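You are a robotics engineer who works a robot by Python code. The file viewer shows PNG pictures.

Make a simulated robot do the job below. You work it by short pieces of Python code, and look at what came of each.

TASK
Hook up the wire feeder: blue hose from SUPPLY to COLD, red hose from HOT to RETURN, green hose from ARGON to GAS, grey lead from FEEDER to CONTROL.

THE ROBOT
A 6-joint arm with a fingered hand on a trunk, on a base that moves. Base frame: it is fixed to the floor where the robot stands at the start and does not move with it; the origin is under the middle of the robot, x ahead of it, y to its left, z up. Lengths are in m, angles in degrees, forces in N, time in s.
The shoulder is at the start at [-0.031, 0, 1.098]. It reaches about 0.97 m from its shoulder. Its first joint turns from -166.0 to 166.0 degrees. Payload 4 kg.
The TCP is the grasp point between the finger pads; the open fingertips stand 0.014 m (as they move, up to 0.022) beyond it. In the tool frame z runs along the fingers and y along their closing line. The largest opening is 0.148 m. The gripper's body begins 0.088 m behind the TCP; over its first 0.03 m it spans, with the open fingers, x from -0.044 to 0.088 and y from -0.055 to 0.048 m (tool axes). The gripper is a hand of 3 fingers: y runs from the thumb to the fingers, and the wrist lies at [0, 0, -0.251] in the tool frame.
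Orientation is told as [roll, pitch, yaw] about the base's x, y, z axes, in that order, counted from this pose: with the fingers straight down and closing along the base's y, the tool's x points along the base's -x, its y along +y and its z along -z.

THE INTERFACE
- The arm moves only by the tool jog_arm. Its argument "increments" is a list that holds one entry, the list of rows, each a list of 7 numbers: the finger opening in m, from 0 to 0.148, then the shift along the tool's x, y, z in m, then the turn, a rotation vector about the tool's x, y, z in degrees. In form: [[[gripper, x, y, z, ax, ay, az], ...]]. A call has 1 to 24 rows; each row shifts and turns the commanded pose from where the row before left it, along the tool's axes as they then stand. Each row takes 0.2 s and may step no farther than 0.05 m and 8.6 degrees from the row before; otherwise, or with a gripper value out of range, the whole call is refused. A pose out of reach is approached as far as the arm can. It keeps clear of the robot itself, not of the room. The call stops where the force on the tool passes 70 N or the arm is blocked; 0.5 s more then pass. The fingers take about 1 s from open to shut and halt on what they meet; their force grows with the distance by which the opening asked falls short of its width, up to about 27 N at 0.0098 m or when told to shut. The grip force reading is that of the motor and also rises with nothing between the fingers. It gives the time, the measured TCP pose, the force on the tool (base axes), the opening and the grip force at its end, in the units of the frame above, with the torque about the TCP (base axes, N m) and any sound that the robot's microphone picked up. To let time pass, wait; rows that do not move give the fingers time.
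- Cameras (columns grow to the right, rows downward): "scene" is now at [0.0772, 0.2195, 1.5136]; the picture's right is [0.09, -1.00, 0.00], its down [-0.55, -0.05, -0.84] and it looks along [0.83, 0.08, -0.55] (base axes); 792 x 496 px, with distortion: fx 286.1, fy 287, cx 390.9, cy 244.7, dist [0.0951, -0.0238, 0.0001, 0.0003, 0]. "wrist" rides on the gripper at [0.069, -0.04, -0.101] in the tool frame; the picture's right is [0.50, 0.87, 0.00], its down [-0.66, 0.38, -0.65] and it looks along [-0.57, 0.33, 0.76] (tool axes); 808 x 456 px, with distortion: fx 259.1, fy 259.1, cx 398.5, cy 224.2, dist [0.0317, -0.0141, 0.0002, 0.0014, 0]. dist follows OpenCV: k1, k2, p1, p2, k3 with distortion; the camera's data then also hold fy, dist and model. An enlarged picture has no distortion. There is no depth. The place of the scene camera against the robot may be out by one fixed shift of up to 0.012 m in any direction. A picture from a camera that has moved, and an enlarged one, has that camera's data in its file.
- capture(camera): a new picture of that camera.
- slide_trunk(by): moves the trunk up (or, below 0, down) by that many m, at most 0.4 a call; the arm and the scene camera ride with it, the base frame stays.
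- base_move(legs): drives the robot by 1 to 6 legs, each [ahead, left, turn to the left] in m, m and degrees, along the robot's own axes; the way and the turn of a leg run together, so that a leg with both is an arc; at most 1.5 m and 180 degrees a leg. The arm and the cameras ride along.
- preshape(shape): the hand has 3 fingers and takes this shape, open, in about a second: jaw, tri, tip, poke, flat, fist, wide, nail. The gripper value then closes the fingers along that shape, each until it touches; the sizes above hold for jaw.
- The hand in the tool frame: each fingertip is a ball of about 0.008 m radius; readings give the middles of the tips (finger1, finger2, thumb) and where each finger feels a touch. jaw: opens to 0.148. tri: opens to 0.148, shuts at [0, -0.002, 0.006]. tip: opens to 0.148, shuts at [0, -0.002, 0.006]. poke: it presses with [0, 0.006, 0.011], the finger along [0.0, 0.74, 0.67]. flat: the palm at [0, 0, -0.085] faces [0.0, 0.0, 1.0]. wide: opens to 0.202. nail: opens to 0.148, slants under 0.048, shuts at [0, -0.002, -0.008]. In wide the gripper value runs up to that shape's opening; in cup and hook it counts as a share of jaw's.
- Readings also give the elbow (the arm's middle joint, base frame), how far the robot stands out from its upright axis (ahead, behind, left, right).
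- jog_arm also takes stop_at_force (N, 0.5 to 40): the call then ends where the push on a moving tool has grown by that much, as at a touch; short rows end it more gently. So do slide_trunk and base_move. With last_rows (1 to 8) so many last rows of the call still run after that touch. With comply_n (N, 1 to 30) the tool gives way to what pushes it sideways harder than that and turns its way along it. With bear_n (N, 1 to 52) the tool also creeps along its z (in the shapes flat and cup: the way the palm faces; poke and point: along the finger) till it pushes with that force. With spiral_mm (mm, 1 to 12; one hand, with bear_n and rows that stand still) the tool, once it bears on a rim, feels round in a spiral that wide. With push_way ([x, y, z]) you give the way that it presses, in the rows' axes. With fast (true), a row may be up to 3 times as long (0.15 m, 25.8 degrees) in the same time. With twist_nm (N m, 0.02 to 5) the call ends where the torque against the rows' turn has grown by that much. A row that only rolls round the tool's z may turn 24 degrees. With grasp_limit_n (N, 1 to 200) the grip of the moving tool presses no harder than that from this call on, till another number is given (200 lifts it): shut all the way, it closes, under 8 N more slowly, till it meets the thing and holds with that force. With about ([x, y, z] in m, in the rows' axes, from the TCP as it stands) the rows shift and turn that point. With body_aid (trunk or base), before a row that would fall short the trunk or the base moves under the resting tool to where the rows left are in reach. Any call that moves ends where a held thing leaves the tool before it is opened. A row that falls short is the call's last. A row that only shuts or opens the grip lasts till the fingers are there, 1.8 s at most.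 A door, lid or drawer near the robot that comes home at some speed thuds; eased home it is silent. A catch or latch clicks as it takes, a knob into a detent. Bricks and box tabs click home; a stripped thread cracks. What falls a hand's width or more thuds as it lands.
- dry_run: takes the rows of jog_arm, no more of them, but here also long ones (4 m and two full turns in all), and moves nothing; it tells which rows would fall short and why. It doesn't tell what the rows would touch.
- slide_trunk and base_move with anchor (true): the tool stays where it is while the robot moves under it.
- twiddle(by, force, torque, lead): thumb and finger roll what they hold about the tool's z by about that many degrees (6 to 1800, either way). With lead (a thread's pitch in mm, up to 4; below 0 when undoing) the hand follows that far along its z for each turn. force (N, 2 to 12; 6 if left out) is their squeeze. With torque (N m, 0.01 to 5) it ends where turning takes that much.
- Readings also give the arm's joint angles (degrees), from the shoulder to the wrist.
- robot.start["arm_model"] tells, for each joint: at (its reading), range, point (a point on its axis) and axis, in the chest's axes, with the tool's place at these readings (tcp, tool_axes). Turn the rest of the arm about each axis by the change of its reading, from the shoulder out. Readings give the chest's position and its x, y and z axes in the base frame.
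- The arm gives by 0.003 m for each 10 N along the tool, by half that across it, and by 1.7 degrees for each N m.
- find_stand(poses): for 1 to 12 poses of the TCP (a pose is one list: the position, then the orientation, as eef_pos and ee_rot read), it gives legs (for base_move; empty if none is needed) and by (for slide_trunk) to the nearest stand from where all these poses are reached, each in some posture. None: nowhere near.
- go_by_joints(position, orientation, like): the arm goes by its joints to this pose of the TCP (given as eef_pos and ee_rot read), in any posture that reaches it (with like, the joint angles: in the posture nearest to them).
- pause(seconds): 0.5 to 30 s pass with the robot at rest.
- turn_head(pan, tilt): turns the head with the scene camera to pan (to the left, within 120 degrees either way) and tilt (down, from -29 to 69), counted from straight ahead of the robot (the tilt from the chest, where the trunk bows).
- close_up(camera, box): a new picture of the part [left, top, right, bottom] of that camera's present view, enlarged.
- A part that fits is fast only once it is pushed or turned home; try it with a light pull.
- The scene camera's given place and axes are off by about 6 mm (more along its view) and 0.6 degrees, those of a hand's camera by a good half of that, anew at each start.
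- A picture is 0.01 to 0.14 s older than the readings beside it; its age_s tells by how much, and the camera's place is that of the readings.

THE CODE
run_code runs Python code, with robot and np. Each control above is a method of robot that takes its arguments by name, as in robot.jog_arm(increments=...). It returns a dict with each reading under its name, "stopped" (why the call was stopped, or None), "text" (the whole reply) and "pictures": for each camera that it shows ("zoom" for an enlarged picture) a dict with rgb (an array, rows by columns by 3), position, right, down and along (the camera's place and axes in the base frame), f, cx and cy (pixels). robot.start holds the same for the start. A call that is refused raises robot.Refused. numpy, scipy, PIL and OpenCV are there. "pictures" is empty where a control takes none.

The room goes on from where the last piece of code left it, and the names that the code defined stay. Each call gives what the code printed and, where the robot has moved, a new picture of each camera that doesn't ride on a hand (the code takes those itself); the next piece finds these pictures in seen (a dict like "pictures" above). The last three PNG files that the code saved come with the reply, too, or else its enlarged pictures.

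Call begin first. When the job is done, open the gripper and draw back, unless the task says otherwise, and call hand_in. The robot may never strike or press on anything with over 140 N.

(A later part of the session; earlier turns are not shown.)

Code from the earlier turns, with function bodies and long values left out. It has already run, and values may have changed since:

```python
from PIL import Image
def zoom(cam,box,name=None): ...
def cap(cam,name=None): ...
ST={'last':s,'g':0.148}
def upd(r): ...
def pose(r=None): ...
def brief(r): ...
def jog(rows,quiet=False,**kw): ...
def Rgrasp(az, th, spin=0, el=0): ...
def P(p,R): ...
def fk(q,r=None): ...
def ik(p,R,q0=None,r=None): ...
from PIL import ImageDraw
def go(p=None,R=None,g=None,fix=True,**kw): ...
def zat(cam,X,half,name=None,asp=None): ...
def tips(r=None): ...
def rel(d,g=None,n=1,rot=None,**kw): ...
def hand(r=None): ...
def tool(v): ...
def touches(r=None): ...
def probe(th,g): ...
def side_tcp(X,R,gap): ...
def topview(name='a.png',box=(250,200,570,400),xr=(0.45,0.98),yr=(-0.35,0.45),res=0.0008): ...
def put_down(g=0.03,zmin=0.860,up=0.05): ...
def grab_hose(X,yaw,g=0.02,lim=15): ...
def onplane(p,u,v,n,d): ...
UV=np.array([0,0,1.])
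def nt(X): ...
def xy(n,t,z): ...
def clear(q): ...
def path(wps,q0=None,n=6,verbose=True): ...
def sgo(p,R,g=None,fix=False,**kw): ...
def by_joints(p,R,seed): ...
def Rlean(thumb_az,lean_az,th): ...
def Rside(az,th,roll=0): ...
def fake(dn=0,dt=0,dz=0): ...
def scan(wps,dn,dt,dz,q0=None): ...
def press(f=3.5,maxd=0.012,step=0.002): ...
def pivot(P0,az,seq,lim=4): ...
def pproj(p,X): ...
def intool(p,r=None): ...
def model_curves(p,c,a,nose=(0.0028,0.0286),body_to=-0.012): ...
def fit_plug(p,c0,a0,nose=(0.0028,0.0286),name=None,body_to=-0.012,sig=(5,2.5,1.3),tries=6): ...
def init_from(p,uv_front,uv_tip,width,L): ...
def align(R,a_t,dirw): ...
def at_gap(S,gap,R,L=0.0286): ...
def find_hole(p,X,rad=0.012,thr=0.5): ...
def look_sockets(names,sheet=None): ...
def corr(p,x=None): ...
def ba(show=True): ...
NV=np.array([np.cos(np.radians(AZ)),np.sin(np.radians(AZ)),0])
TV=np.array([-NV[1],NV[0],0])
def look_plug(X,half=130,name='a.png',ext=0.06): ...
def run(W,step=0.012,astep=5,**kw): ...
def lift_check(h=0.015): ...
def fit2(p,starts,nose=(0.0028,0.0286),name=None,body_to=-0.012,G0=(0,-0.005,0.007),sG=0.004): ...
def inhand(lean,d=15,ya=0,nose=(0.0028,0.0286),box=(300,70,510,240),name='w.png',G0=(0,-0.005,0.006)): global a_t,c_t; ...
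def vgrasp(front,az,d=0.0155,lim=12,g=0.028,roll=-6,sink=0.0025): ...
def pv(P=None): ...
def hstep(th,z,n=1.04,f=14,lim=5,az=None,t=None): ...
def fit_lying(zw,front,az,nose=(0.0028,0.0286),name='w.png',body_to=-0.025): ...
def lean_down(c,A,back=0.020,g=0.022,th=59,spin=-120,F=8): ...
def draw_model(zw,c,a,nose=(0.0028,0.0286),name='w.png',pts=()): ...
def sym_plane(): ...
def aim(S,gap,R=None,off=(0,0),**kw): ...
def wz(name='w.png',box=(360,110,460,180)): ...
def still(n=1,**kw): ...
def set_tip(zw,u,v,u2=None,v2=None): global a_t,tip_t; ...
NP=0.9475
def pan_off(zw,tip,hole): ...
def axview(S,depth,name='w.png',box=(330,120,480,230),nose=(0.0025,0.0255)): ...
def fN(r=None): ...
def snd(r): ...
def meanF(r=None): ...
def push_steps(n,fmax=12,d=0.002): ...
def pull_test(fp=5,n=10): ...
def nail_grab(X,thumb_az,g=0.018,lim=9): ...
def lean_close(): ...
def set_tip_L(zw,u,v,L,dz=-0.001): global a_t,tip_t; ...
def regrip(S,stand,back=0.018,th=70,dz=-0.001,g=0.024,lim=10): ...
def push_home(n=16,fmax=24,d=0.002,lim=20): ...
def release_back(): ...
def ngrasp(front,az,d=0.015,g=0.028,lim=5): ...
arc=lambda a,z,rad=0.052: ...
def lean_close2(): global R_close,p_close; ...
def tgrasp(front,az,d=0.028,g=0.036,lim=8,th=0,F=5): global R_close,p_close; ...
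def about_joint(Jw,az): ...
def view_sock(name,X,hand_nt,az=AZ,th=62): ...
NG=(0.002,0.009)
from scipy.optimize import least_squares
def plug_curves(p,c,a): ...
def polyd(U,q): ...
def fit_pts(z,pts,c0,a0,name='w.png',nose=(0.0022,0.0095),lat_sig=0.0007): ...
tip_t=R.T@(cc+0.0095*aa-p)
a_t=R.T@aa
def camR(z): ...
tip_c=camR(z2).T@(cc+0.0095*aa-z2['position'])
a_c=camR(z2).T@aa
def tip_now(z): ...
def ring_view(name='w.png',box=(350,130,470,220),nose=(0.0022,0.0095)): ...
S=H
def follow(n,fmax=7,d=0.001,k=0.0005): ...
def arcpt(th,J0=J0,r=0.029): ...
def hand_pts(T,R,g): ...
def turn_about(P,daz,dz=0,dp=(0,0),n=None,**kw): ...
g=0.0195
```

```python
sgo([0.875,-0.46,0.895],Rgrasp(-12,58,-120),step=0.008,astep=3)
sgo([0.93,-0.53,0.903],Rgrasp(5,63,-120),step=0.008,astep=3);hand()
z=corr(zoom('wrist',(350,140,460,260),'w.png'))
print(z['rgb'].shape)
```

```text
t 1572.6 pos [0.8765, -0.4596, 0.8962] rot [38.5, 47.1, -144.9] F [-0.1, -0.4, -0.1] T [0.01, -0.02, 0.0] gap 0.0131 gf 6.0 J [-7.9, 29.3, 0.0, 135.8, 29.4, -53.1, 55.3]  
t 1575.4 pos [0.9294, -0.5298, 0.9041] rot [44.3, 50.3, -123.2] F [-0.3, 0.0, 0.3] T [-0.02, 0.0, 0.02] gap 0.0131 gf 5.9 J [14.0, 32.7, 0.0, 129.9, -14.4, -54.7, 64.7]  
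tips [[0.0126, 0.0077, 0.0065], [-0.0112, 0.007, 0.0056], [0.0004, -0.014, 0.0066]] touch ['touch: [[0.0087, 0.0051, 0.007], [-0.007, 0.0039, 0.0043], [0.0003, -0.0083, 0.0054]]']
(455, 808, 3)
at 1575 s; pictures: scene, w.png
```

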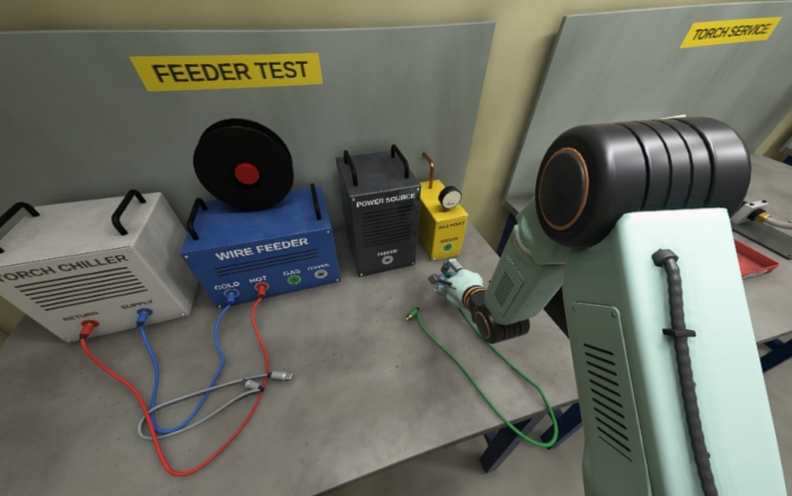

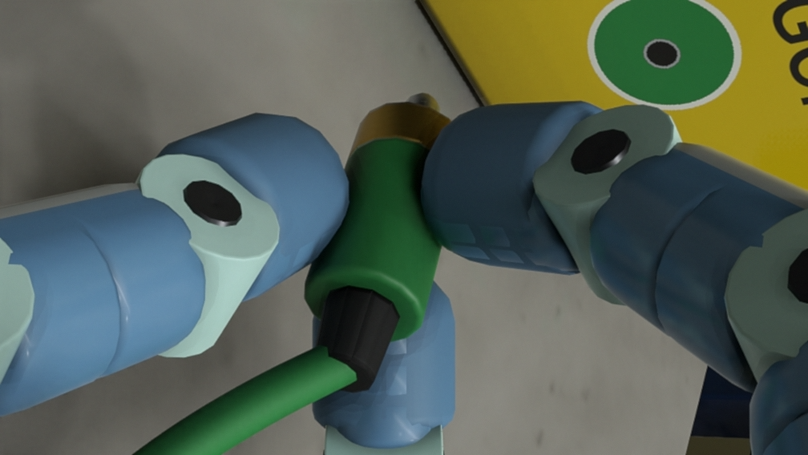

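```python
def crop(z,box,s=3,name='a.png',gam=0.6):
    im=Image.fromarray((255*(z['rgb']/255.)**gam).astype('u1')).crop(box);im=im.resize((im.width*s,im.height*s),Image.BICUBIC);dr=ImageDraw.Draw(im,'RGBA')
    for x in range((box[0]//20+1)*20,box[2],20): dr.line([((x-box[0]+.5)*s,0),((x-box[0]+.5)*s,im.height)],fill=(255,255,255,50));dr.text(((x-box[0])*s+2,0),str(x),fill=(255,255,0,255))
    for y in range((box[1]//20+1)*20,box[3],20): dr.line([(0,(y-box[1]+.5)*s),(im.width,(y-box[1]+.5)*s)],fill=(255,255,255,50));dr.text((0,(y-box[1])*s+2),str(y),fill=(255,255,0,255))
    im.save(name)
crop(z,(280,70,480,400))
m,nrm,T3=sym_plane();p,R=pose();cen=T3.mean(0)
a0=Rgrasp(5,63,-120)@np.array([0,0,1.]);a0=np.array([np.cos(np.radians(5)),np.sin(np.radians(5)),-0.2]);a0/=np.linalg.norm(a0)
c1,a1,f=fit_plug(z,cen+a0*0.018,a0,nose=NG,name='w.png',body_to=-0.028,sig=(6,3,1.5),tries=10)
print(f,nt(a1),[np.linalg.norm(np.cross(t-c1,a1)) for t in T3],[(t-c1)@a1 for t in T3])
```

```text
-0.7117024169677953 [ 0.9591  0.1771 -0.221 ] [np.float64(0.05909403200897239), np.float64(0.03823584002894664), np.float64(0.057918846745606885)] [np.float64(-0.05796061202147681), np.float64(-0.06635444750918763), np.float64(-0.0600643658363235)]
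at 1575 s; pictures: a.png, w.png
```

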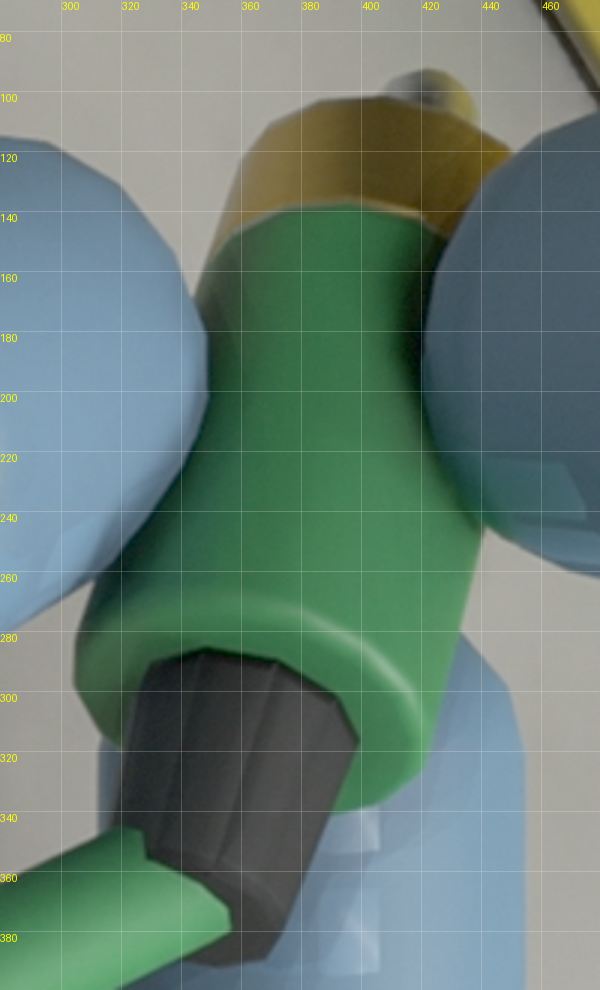

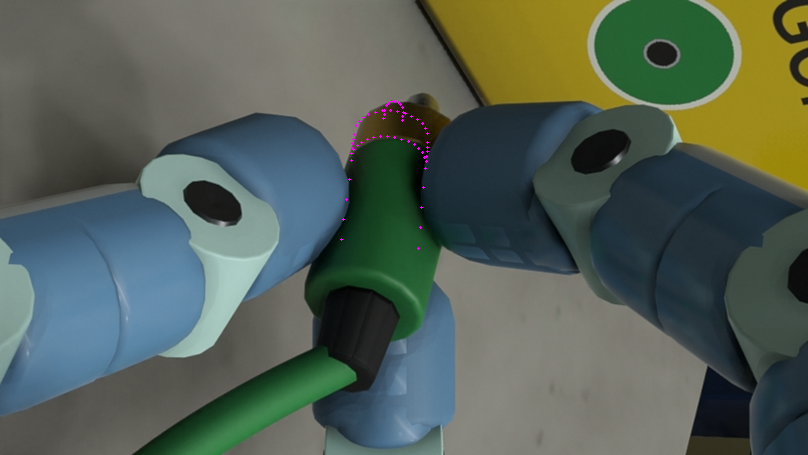

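```python
def fit3(z,pts,c0,a0,pin=None,name='w.png',nose=(0.0022,0.0095),sig=0.001):
    T=tips();a0=np.array(a0)/np.linalg.norm(a0);e1=np.cross(a0,UV);e1/=np.linalg.norm(e1);e2=np.cross(e1,a0)
    def un(x):
        a=a0+x[3]*0.03*e1+x[4]*0.03*e2;return c0+x[:3]*1e-3,a/np.linalg.norm(a)
    def res(x):
        c,a=un(x);C={k:pproj(z,v) for k,v in plug_curves(z,c,a).items()}
        r=[polyd(C[k],np.array(q,float))/2 for k,Q in pts.items() for q in Q]
        d=np.array([np.linalg.norm(np.cross(t-c,a)) for t in T]);r+=list((d-0.0148)/sig)
        if pin is not None: r+=list((pproj(z,np.array([c+a*(nose[1]-nose[0])]))[0]-pin)/2)
        return np.array(r)
    o=least_squares(res,np.zeros(5));c,a=un(o.x)
    im=Image.fromarray(z['rgb']);dr=ImageDraw.Draw(im)
    for cv in list(plug_curves(z,c,a).values())+model_curves(z,c,a,nose)[-3:]:
        for u in pproj(z,cv)[::(4 if len(cv)>50 else 1)]: dr.ellipse([u[0]-1,u[1]-1,u[0]+1,u[1]+1],fill=(255,0,255))
    im.save(name)
    print('rms px %.1f'%(2*np.sqrt(np.mean(o.fun**2))),'axis',nt(a),'dist',np.round([np.linalg.norm(np.cross(t-c,a)) for t in T],4),'along',np.round([(t-c)@a for t in T],4))
    return c,a
pts=dict(front=[(360,122),(369,111),(386,103),(407,101.5),(430,107),(448,118)],ring=[(358,147),(374,139),(395,137),(418,141),(427,148)],
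 body=[(345,170),(309,268),(440,250),(433,280),(425,310)],rear=[(304,295),(311,311),(319,318),(392,341),(406,337),(419,327)])
c1,a1=fit3(z,pts,cen+a0*0.018,a0,pin=(421,109))
c1,a1=fit3(z,pts,c1,a1,pin=None,name='a.png')
```

```text
rms px 1.2 axis [ 0.987   0.0315 -0.1577] dist [0.0128 0.014  0.0139] along [-0.0123 -0.0206 -0.0178]
rms px 1.3 axis [ 0.9863  0.028  -0.1624] dist [0.0128 0.0141 0.0139] along [-0.0123 -0.0205 -0.0177]
at 1575 s; pictures: w.png, a.png
```

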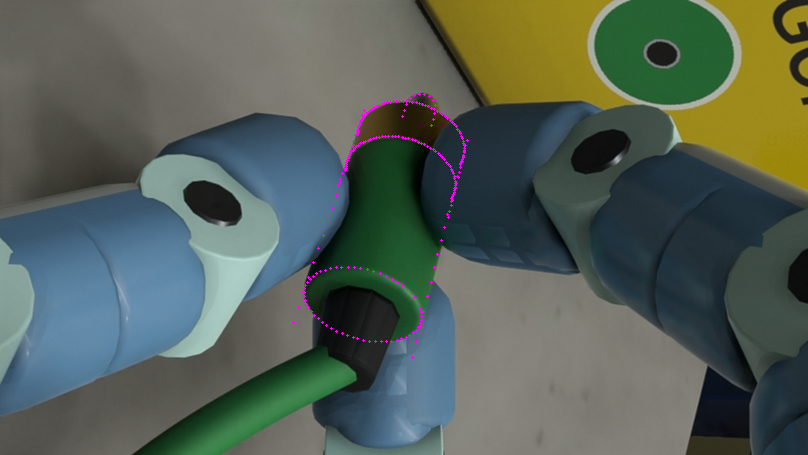

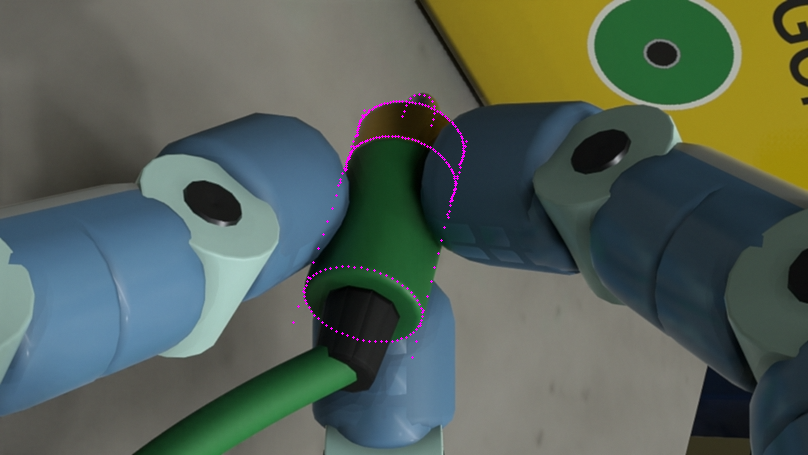

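```python
def set_plug(z,c,a,ln=0.0095):
    global tip_t,a_t,tip_c,a_c
    p,R=pose();tp=c+a*ln;tip_t=R.T@(tp-p);a_t=R.T@a;tip_c=camR(z).T@(tp-z['position']);a_c=camR(z).T@a
c1,a1=fit3(z,pts,c1,a1,pin=(421,109));set_plug(z,c1,a1)
r=still(3,grasp_limit_n=14);hand()
aim(S,0.025);aim(S,0.012);hand()
z=ring_view('w.png',box=(350,130,470,250))
```

```text
rms px 1.2 axis [ 0.987   0.0315 -0.1577] dist [0.0128 0.014  0.0139] along [-0.0123 -0.0206 -0.0178]
t 1576.1 pos [0.9293, -0.5299, 0.9044] rot [44.3, 50.3, -123.2] F [-0.6, -0.2, -1.2] T [-0.03, -0.01, 0.0] gap 0.0123 gf 10.1 J [14.0, 32.6, 0.0, 129.9, -14.3, -54.7, 64.6]  
tips [[0.0129, 0.0073, 0.0061], [-0.0101, 0.0067, 0.0062], [-0.0003, -0.013, 0.0053]] touch ['touch: [[0.0084, 0.0032, 0.0071], [-0.0058, 0.0041, 0.0048], [-0.0003, -0.0087, 0.0052]]']
t 1580.2 pos [0.9795, -0.5737, 0.899] rot [56.1, 55.8, -115.7] F [-0.6, 0.4, 0.3] T [-0.03, 0.0, 0.01] gap 0.0124 gf 9.8 J [18.5, 41.2, 0.0, 120.3, -16.9, -62.8, 66.5]  
t 1582.1 pos [0.994, -0.5713, 0.8983] rot [56.1, 55.8, -115.6] F [-0.2, 0.7, -1.0] T [0.04, -0.01, -0.01] gap 0.0124 gf 9.7 J [17.8, 42.0, 0.0, 117.8, -16.4, -61.0, 66.8]  
tips [[0.0122, 0.0071, 0.0059], [-0.0115, 0.0073, 0.0054], [-0.0003, -0.013, 0.0053]] touch ['touch: [[0.0074, 0.0038, 0.0066], [-0.0075, 0.0039, 0.0049], [-0.0006, -0.008, 0.0049]]']
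tip-S [-0.0112 -0.001  -0.0013]
at 1583 s; pictures: scene, w.png
```

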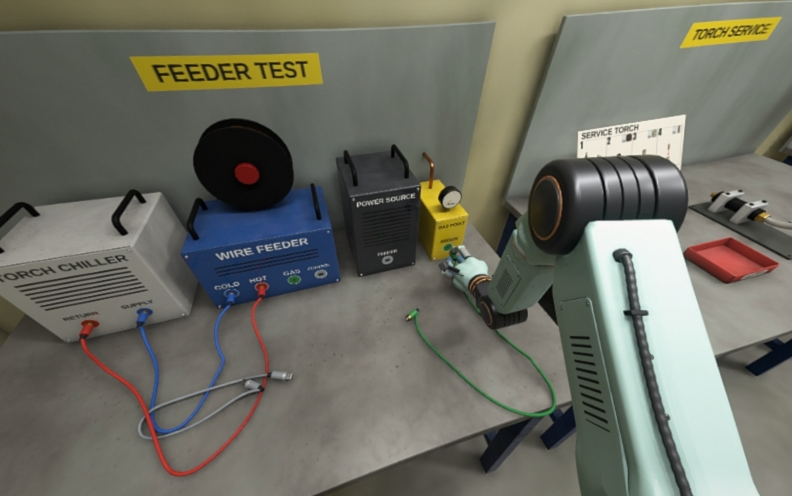

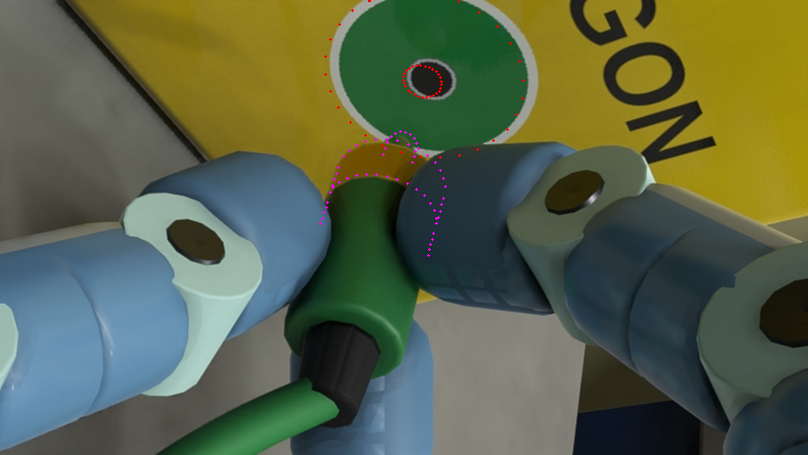

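```python
S=onplane(z,431,78,NV,NP);print(nt(S))
def aimc(z,S,gap):
    # correct by the camera-relative tip
    p,R=pose();d=(S-NV*gap)-tip_now(z);return go(p+d,R,step=0.003)
aimc(z,S,0.004)
z=ring_view('w.png',box=(360,130,460,220))
```

```text
[ 0.9475 -0.7057  0.8998]
t 1584.7 pos [1.0014, -0.5698, 0.9018] rot [56.1, 55.8, -115.6] F [-0.8, -0.4, 0.4] T [0.01, -0.01, -0.03] gap 0.0132 gf 9.8 J [17.5, 41.8, 0.0, 116.6, -16.2, -59.7, 67.1]  
tip-S [-0.0051  0.0017 -0.0001]
at 1585 s; pictures: scene, w.png
```

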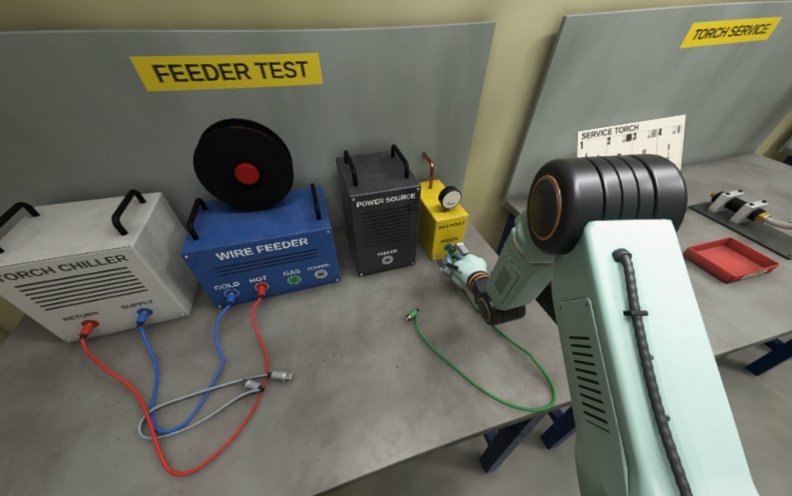

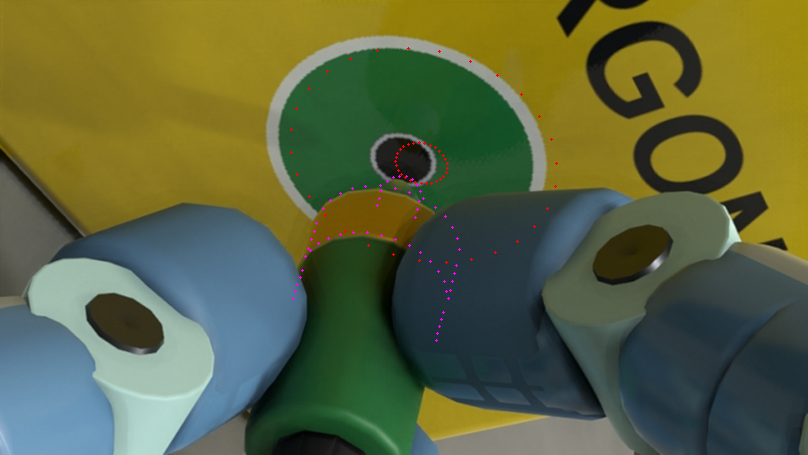

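```python
S1=onplane(z,403,159,NV,NP);d=nt(tip_now(z))-nt(S1);print(d)
r=jog([[0.0]+tool(-TV*d[1]-UV*d[2]+NV*0.002)+[0,0,0]]+[[0.0,0,0,0,0,0,0]]*2,quiet=True)
z=ring_view('a.png',box=(360,130,460,220))
p_touch=pose()[0]+NV*(-nt(tip_now(z))[0]+NP)
r=jog([[0.0]+tool(NV*0.002)+[0,0,0]]*4,stop_at_force=3);print('depth',nt(pose()[0]-p_touch));r=still(3);print(meanF());snd(r)
z=ring_view('w.png',box=(360,130,460,220))
```

```text
[-0.0051  0.0003  0.0016]
tip-S [-0.0031  0.0009 -0.0013]
t 1587.1 pos [1.0075, -0.5692, 0.9016] rot [56.2, 55.8, -115.5] F [-1.1, 0.4, 0.7] T [0.03, -0.03, 0.02] gap 0.0132 gf 13.8 J [17.2, 42.2, 0.0, 115.4, -16.0, -59.0, 67.2] STOP: stopped in row 4: the force on the tool changed by as much as was asked; the commanded pose now lies on the row's line, as far along as the tool got
depth [0.0017 0.0003 0.0021]
t 1587.7 pos [1.0073, -0.5692, 0.9014] rot [56.1, 56.4, -115.6] F [-0.2, -0.4, 0.9] T [0.0, -0.02, -0.01] gap 0.0135 gf 10.0 J [17.3, 42.4, 0.0, 115.4, -16.2, -59.4, 67.7]  
[-0.4  0.1  1.3]
  >> ['mean force: [-0.37, 0.02, 1.32]']
tip-S [0.0028 0.0007 0.0013]
at 1588 s; pictures: scene, a.png, w.png
```

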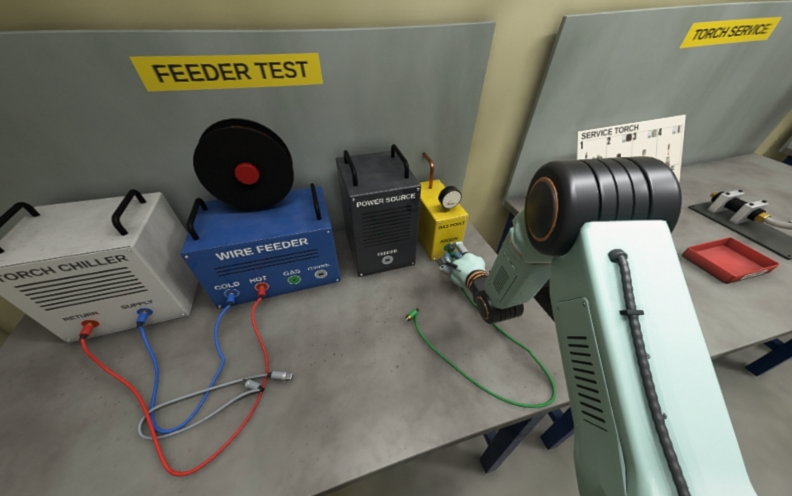

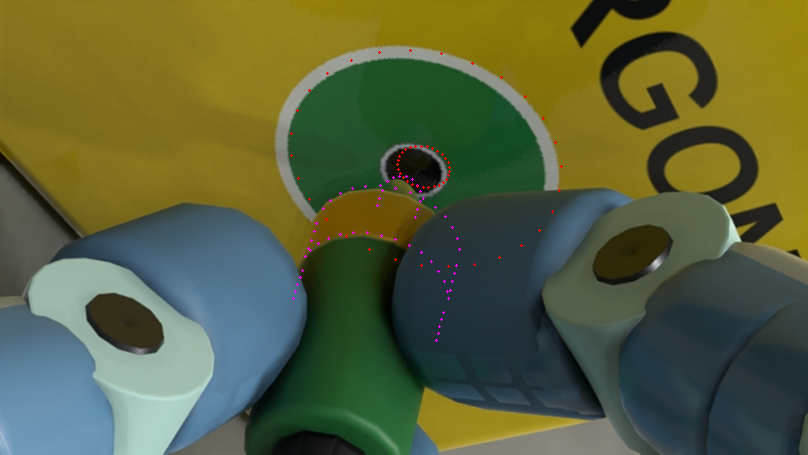

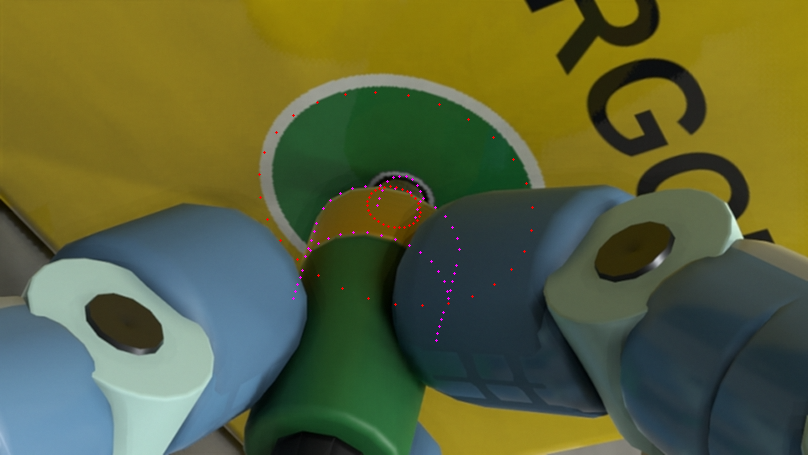

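```python
r=follow(8,fmax=10);hand()
z=ring_view('w.png',box=(360,130,460,220))
```

```text
depth [0.0018 0.0001 0.0021] F [-1.5  0.1  0.5] T [ 0.02 -0.01  0.03] gap 0.0136  
depth [0.0017 0.0002 0.0023] F [-1.7  0.5  0.3] T [ 0.03 -0.07  0.02] gap 0.0128  
depth [0.0022 0.0006 0.002 ] F [-4.2 -0.   1.6] T [-0.02 -0.05  0.02] gap 0.012  
depth [0.0019 0.0006 0.0022] F [-5.1  0.1  0.4] T [-0.02 -0.01  0.03] gap 0.012  
depth [0.004  0.0006 0.0023] F [-6.1  0.1  0.3] T [-0.   -0.01  0.01] gap 0.012  
depth [0.0041 0.0005 0.0022] F [-6.3  0.4  0.4] T [ 0.01 -0.    0.01] gap 0.0126  
depth [0.0046 0.0007 0.002 ] F [-7.4  0.5  0.5] T [-0.05  0.02 -0.03] gap 0.0125  
depth [0.004  0.001  0.0013] F [-8.7 -0.2 -0.2] T [-0.04  0.05 -0.02] gap 0.0125  
tips [[0.0122, 0.0073, 0.0053], [-0.0114, 0.0072, 0.0063], [-0.0003, -0.0139, 0.0047]] touch ['touch: [[0.0075, 0.0041, 0.0053], [-0.0073, 0.0039, 0.0045], [-0.0002, -0.0076, 0.0051]]']
tip-S [0.0038 0.0001 0.001 ]
at 1596 s; pictures: scene, w.png
```

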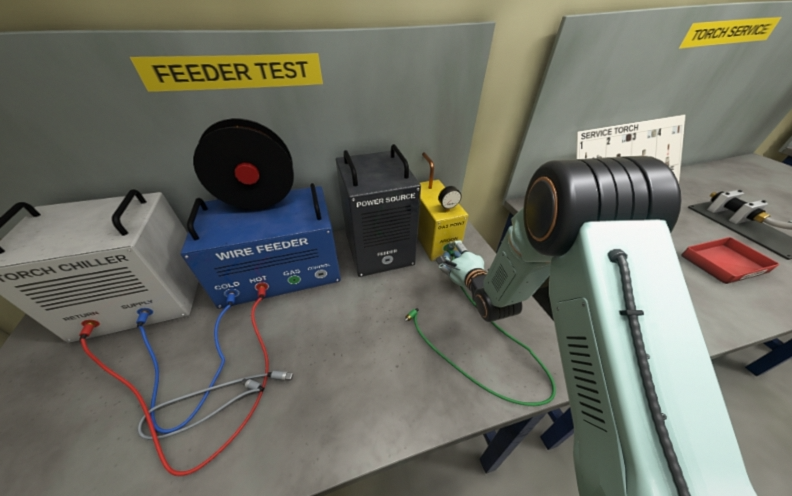

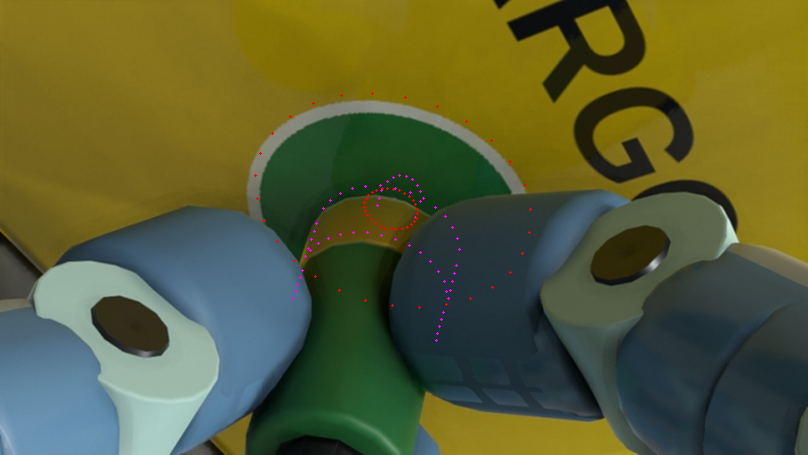

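```python
ok=push_home(n=12,fmax=22,d=0.0015,lim=20);print(ok);hand()
z=ring_view('w.png',box=(360,130,460,220))
```

```text
depth [0.0057 0.0008 0.0031] F [-10.6  -0.1   1. ] gap 0.0133  
depth [0.0051 0.0013 0.0026] F [-12.2   0.6   0.7] gap 0.0133  
depth [0.0088 0.0009 0.0016] F [-10.1   0.3   1.1] gap 0.0132  ['heard: snap']
depth [0.0091 0.0004 0.0019] F [-13.3   1.2  -1. ] gap 0.0138  
depth [ 0.0115 -0.0007  0.0031] F [-13.9  -0.7  -1.6] gap 0.014  
depth [ 0.0117 -0.0008  0.0031] F [-16.1  -0.5  -1.1] gap 0.0146  
True
tips [[0.0121, 0.0066, 0.0048], [-0.0096, 0.006, 0.0049], [0.0001, -0.0138, 0.0045]] touch ['touch: [[0.0083, 0.0039, 0.006], [-0.0072, 0.004, 0.0036], [-0.0005, -0.0083, 0.0044]]']
tip-S [0.0116 0.     0.0005]
at 1604 s; pictures: scene, w.png
```

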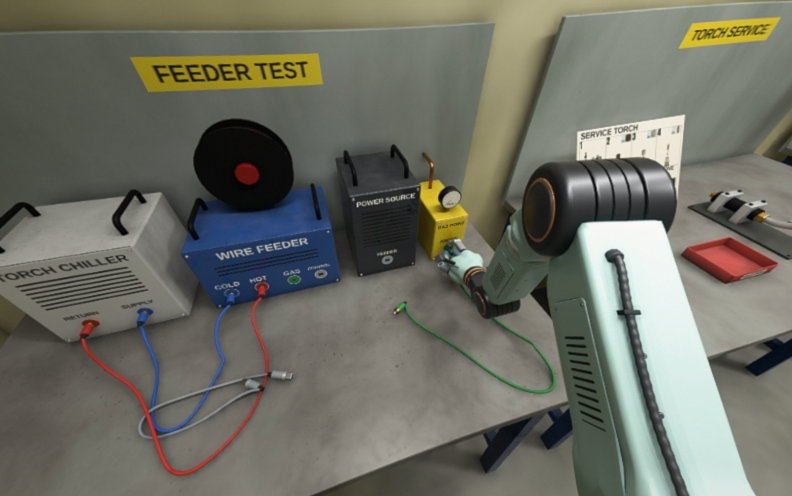

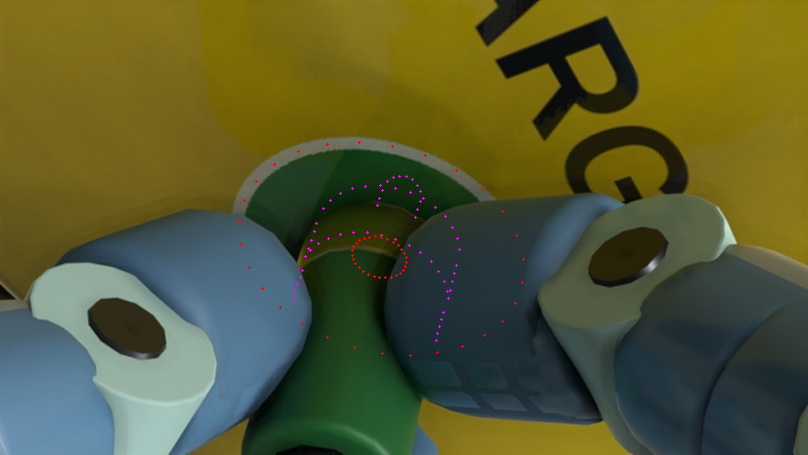

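```python
r=pull_test(3.5);
```

```text
depth [ 0.0116 -0.0007  0.0031] F [-14.8  -1.6  -1.6] gap 0.0145 None []
depth [ 0.0113 -0.0007  0.003 ] F [-9.9 -1.  -1.9] gap 0.0146 None []
depth [ 0.011 -0.001  0.003] F [-7.3 -0.5 -1.9] gap 0.0139 None []
depth [0.0095 0.001  0.0033] F [-2.9 -1.3 -1.8] gap 0.0137 None []
depth [0.0093 0.0014 0.003 ] F [-1.  -2.3  0.2] gap 0.0135 None []
depth [0.0092 0.0014 0.0035] F [-0.9 -2.3 -2.8] gap 0.0136 None []
depth [0.0091 0.0016 0.0036] F [ 1.2 -2.8 -3. ] gap 0.0135 None []
depth [0.0082 0.0012 0.0026] F [ 5.5 -2.2 -0.9] gap 0.0129 None []
at 1615 s; pictures: scene
```

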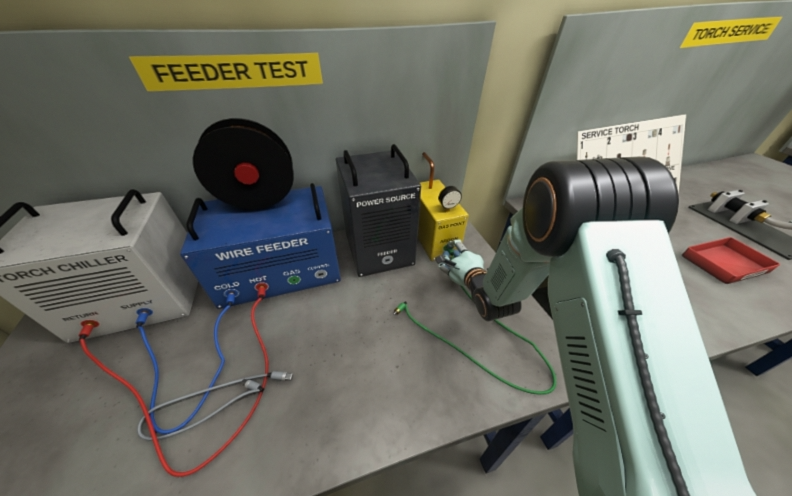

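```python
r=push_steps(4,fmax=8,d=0.002)
r=jog([[0.0]+tool(-NV*0.002)+[0,0,0]]*2,quiet=True)
r=jog([[0.026,0,0,0,0,0,0]]*4,quiet=True);snd(r)
r=rel(-NV*0.012+UV*0.003,0.028,n=4,stop_at_force=6,quiet=True);snd(r)
r=rel(-NV*0.025+UV*0.04,0.036,n=6,stop_at_force=6);snd(r)
z=corr(zat('wrist',S,90,'w.png'))
```

```text
depth [0.0084 0.0012 0.0026] F [ 2.2 -1.6 -0.2] gap 0.0128 19.7 None []
depth [0.0087 0.0013 0.0026] F [-2.9 -1.4 -0.2] gap 0.013 20.3 None []
depth [0.0094 0.0013 0.0037] F [-5.  -1.2  0.4] gap 0.013 20.1 None []
depth [0.0097 0.0013 0.0037] F [-9.2 -1.6 -0.1] gap 0.0131 19.6 None []
  >> ['mean force: [-0.66, -0.13, -0.85]']
t 1626.2 pos [0.9767, -0.5739, 0.9458] rot [55.9, 56.3, -116.0] F [0.3, 0.1, 0.4] T [0.0, -0.02, 0.02] gap 0.0363 gf 0.0 J [18.8, 34.2, 0.0, 122.9, -18.0, -58.8, 68.6]
at 1626 s; pictures: scene, w.png
```

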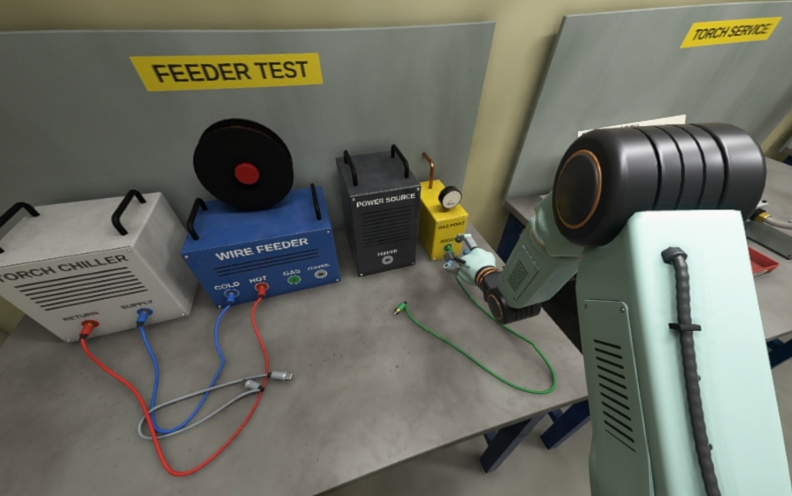

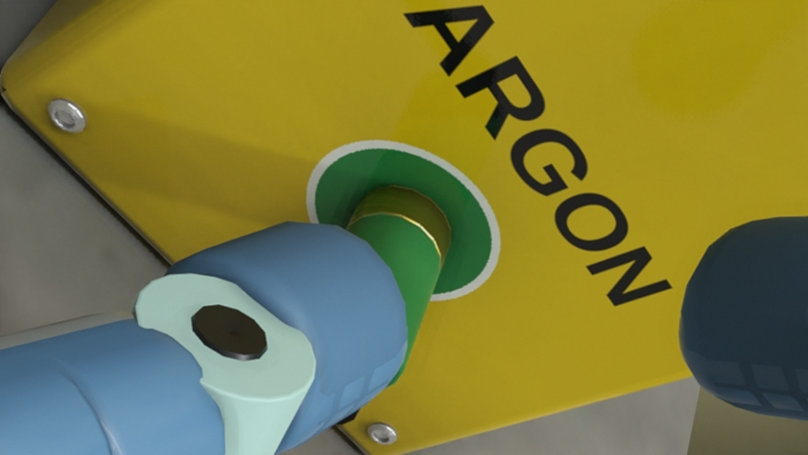

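```python
sgo([0.90,-0.56,1.02],Rgrasp(8,50,-120),0.036)
r=upd(robot.base_move(legs=[[0,0.13,0]]));brief(r);print([l for l in r['text'].split('\n') if l.startswith(('chest','robot x'))])
r=upd(robot.preshape(shape='nail'));ST['g']=0.148
r=jog([[0.04,0,0,0,0,0,0]]*4,quiet=True)
for az in(135,100,60,20):
    for j7 in (-120,0,120):
        q,e=ik(np.array([0.86,-0.40,0.97]),Rside(az,0,0),[0,20,0,100,0,50,j7]);print(az,np.round(q),round(e,4))
```

```text
t 1627.2 pos [0.8995, -0.5579, 1.0202] rot [31.5, 41.9, -129.5] F [0.3, -0.3, 0.0] T [-0.02, 0.02, -0.02] gap 0.0363 gf 0.0 J [20.6, 8.9, 0.0, 128.5, -52.6, -23.7, 98.2]  
t 1629.1 pos [0.8853, -0.4298, 1.0205] rot [31.3, 41.9, -129.6] F [-0.3, -0.8, 0.4] T [0.0, 0.01, 0.03] gap 0.0363 gf 0.2 J [20.6, 9.0, 0.0, 128.4, -53.0, -23.7, 98.6]  
['robot x, y, heading: [0.3563, -0.368, 6.5]', 'chest position: [0.2996, -0.3772, 1.102]', 'chest axes: [[0.9812, 0.1155, -0.1544], [-0.1168, 0.9932, 0.0005], [0.1534, 0.0175, 0.988]]']
135 [ 10.  23.   0.  94.   2.  54. -49.] 0.0
135 [ 10.  23.   0.  94.   2.  54. -49.] 0.0
135 [ 10.  23.   0.  94.   2.  54. -49.] 0.0
100 [ 10.  23.   0.  94.   2.  54. -14.] 0.0
100 [ 10.  23.   0.  94.   2.  54. -14.] 0.0
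100 [ 10.  23.   0.  94.   2.  54. -14.] 0.0
60 [10. 23.  0. 94.  2. 54. 26.] 0.0
60 [10. 23.  0. 94.  2. 54. 26.] 0.0
60 [10. 23.  0. 94.  2. 54. 26.] 0.0
20 [  10.   23.    0.   94.    2.   54. -294.] 0.0
20 [10. 23.  0. 94.  2. 54. 66.] 0.0
20 [10. 23.  0. 94.  2. 54. 66.] 0.0
at 1633 s; pictures: scene
```

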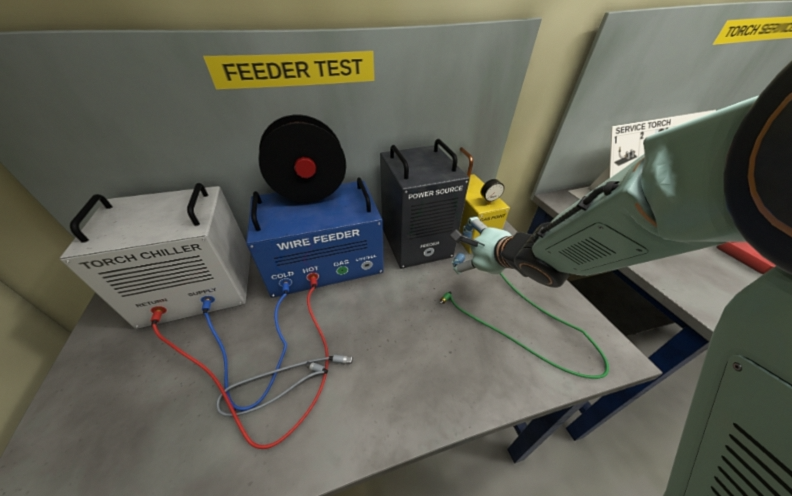

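```python
sgo([0.82,-0.42,1.03],Rgrasp(8,50,-120),0.04)
by_joints([0.83,-0.40,1.0],Rside(100,0,0),[10,23,0,94,2,54,-14])
sgo([0.865,-0.42,0.93],Rside(130,0,0),0.06)
zw=look_plug([0.885,-0.39],half=130,ext=0.07)
```

```text
t 1634.3 pos [0.8219, -0.4233, 1.0281] rot [30.9, 41.7, -130.4] F [0.4, 0.4, -1.2] T [-0.03, 0.01, -0.01] gap 0.0383 gf 0.1 J [22.0, 0.5, 0.0, 139.1, -51.2, -25.2, 96.0]  
target q [ 10.  17.   0.  99.   2.  55. -15.] 0.0
clear 0.122
t 1636.8 pos [0.8301, -0.3991, 1.0021] rot [-0.1, 0.0, -80.1] F [-0.2, 0.1, 0.4] T [0.04, -0.02, 0.0] gap 0.0383 gf 0.0 J [10.3, 17.1, 0.0, 99.2, 1.9, 55.1, -14.4]  
t 1638.2 pos [0.8665, -0.4198, 0.9278] rot [0.0, 0.1, -50.1] F [1.0, 0.8, 0.3] T [-0.01, -0.01, -0.02] gap 0.0598 gf 0.0 J [12.2, 27.9, 0.0, 94.3, 2.6, 49.2, -46.9]
at 1638 s; pictures: scene, w.png, a.png
```

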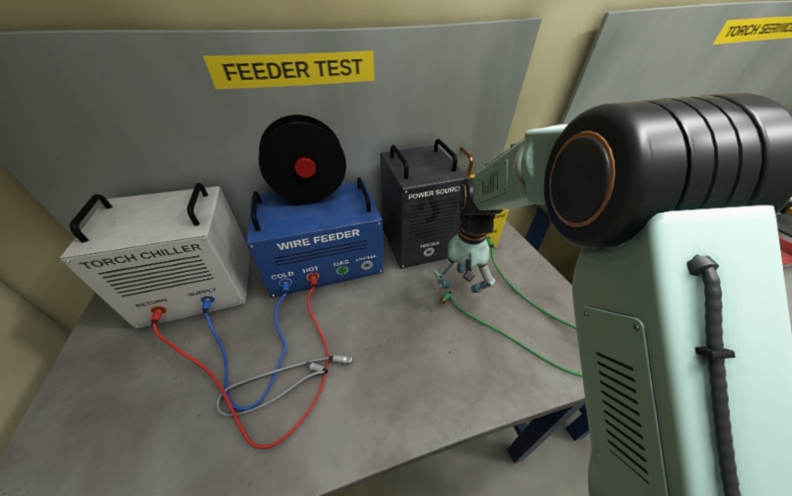

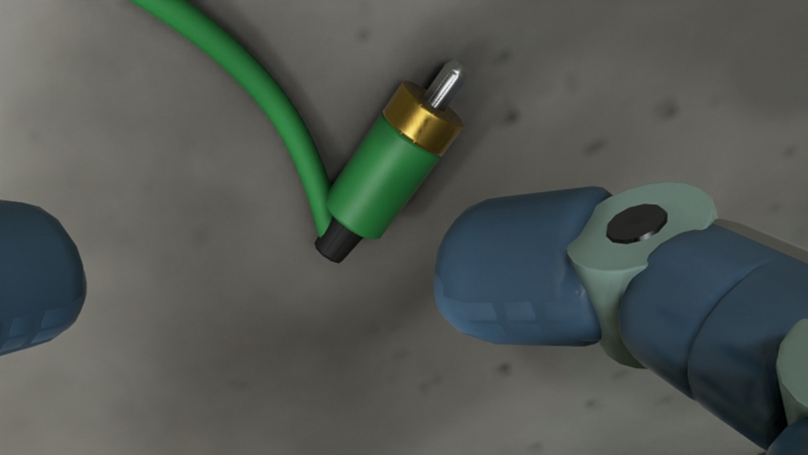

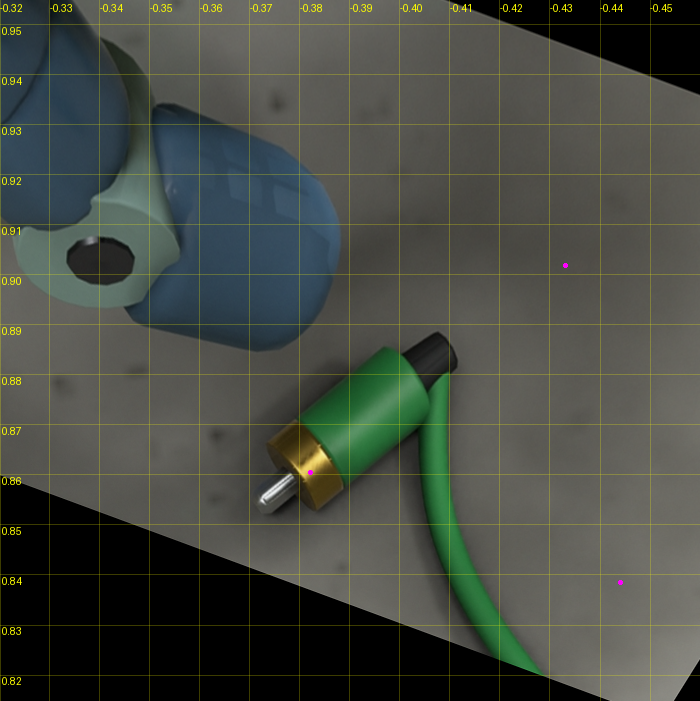

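```python
c,A=fit_lying(zw,[0.860,-0.379],128,nose=NG,name='a.png')
r=ngrasp(c,A,d=0.0135,g=0.026,lim=5)
r=still(2,grasp_limit_n=7,quiet=True);hand()
z=corr(zoom('wrist',(280,80,520,290),'w.png'))
```

```text
front [ 0.8591 -0.3788  0.8575] az 131.1 fit -0.93
t 1639.6 pos [0.868, -0.3871, 0.8705] rot [-0.2, 0.2, -48.8] F [0.7, 0.6, 0.6] T [-0.03, 0.0, 0.05] gap 0.0269 gf 0.1 J [8.3, 33.3, 0.0, 95.2, 1.9, 42.8, -44.1]  
t 1641.8 pos [0.8741, -0.386, 0.8532] rot [-0.2, 0.1, -48.8] F [-0.5, -0.1, 1.0] T [-0.01, -0.02, 0.02] gap 0.027 gf 0.0 J [8.3, 35.8, 0.0, 94.2, 1.8, 41.4, -44.1] STOP: stopped in row 8: the force on the tool changed by as much as was asked; the commanded pose now lies on the row's line, as far along as the tool got
[[ 0.8699 -0.3651  0.8611]
 [ 0.8941 -0.3921  0.861 ]
 [ 0.8581 -0.4002  0.8612]]
t 1644.4 pos [0.8738, -0.3867, 0.8506] rot [-0.2, 0.1, -48.8] F [0.2, -0.2, 3.1] T [0.0, 0.05, 0.0] gap 0.0195 gf 5.1 J [8.3, 35.9, 0.0, 94.2, 1.9, 41.2, -44.1]  
tips [[0.013, 0.0081, -0.0097], [-0.0114, 0.0094, -0.0097], [0.0001, -0.0182, -0.0086]] touch ['touch: [[0.0121, 0.0032, -0.0079], [-0.0105, 0.002, -0.006], [0.0, -0.013, -0.0076]]']
[[ 0.8714 -0.3716  0.8603]
 [ 0.8884 -0.3891  0.8602]
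 [ 0.8601 -0.3986  0.8593]]
t 1645.6 pos [0.8749, -0.3883, 0.867] rot [-0.1, 0.2, -48.8] F [0.0, -0.7, 0.0] T [-0.02, -0.04, 0.0] gap 0.0191 gf 4.9 J [8.5, 34.4, 0.0, 93.9, 1.9, 43.0, -44.3]  
tips [[0.013, 0.0081, -0.0097], [-0.013, 0.0076, -0.0106], [-0.0003, -0.0172, -0.0076]] touch ['touch: [[0.0122, 0.0049, -0.007], [-0.0107, 0.002, -0.0055], [0.0004, -0.0134, -0.0068]]']
tips [[0.0114, 0.0093, -0.0093], [-0.0117, 0.0094, -0.0103], [0.0006, -0.0182, -0.0074]] touch ['touch: [[0.0091, 0.002, -0.004], [-0.0095, 0.0019, -0.0051], [0.0006, -0.013, -0.006]]']
at 1646 s; pictures: scene, a.png, w.png
```

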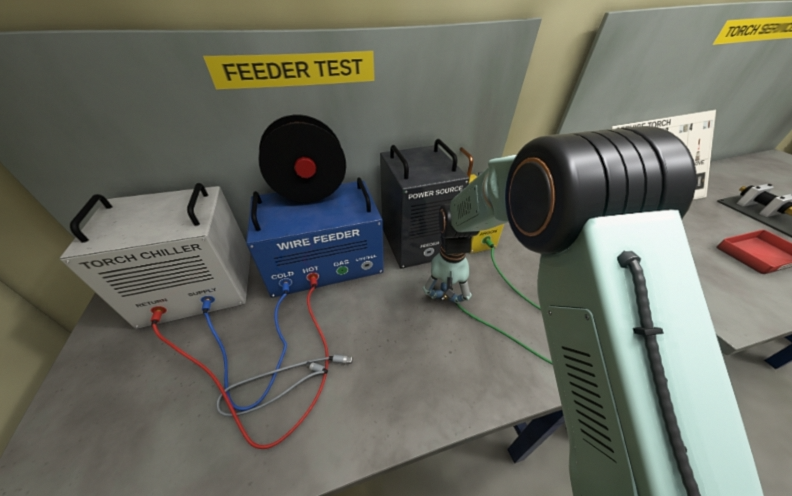

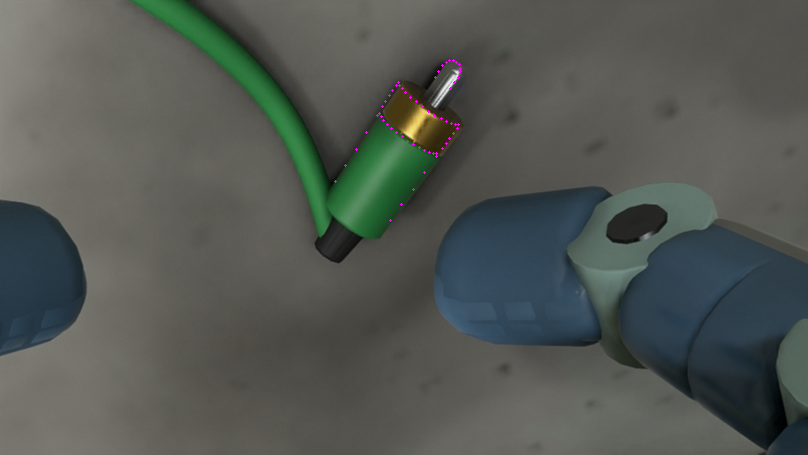

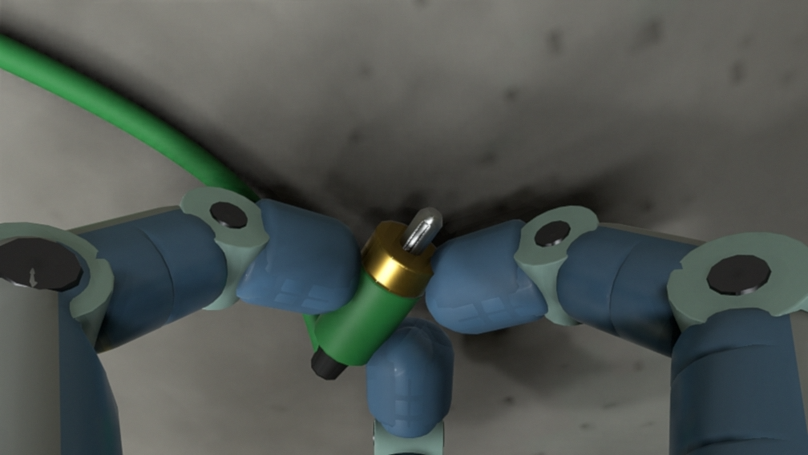

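```python
run([([0.85,-0.34,0.872],Rside(85,0,0)),([0.81,-0.27,0.872],Rside(50,0,0)),([0.80,-0.22,0.872],Rside(25,0,0)),([0.855,-0.175,0.872],Rside(15,0,0))],step=0.01,astep=4);hand()
z=corr(cap('wrist','w.png'))
```

```text
t 1655.1 pos [0.8557, -0.1766, 0.8707] rot [-0.2, -0.4, -164.5] F [-0.8, -0.6, 0.7] T [0.0, -0.01, -0.01] gap 0.0168 gf 7.2 J [-13.9, 36.1, 0.0, 89.8, -2.5, 45.8, 96.8]  
tips [[0.0094, 0.0099, -0.0093], [-0.0099, 0.0088, -0.0089], [-0.0007, -0.0183, -0.0079]] touch ['touch: [[0.0089, 0.0015, -0.0047], [-0.0082, 0.0016, -0.0033], [-0.0003, -0.0131, -0.006]]']
at 1655 s; pictures: scene, w.png
```

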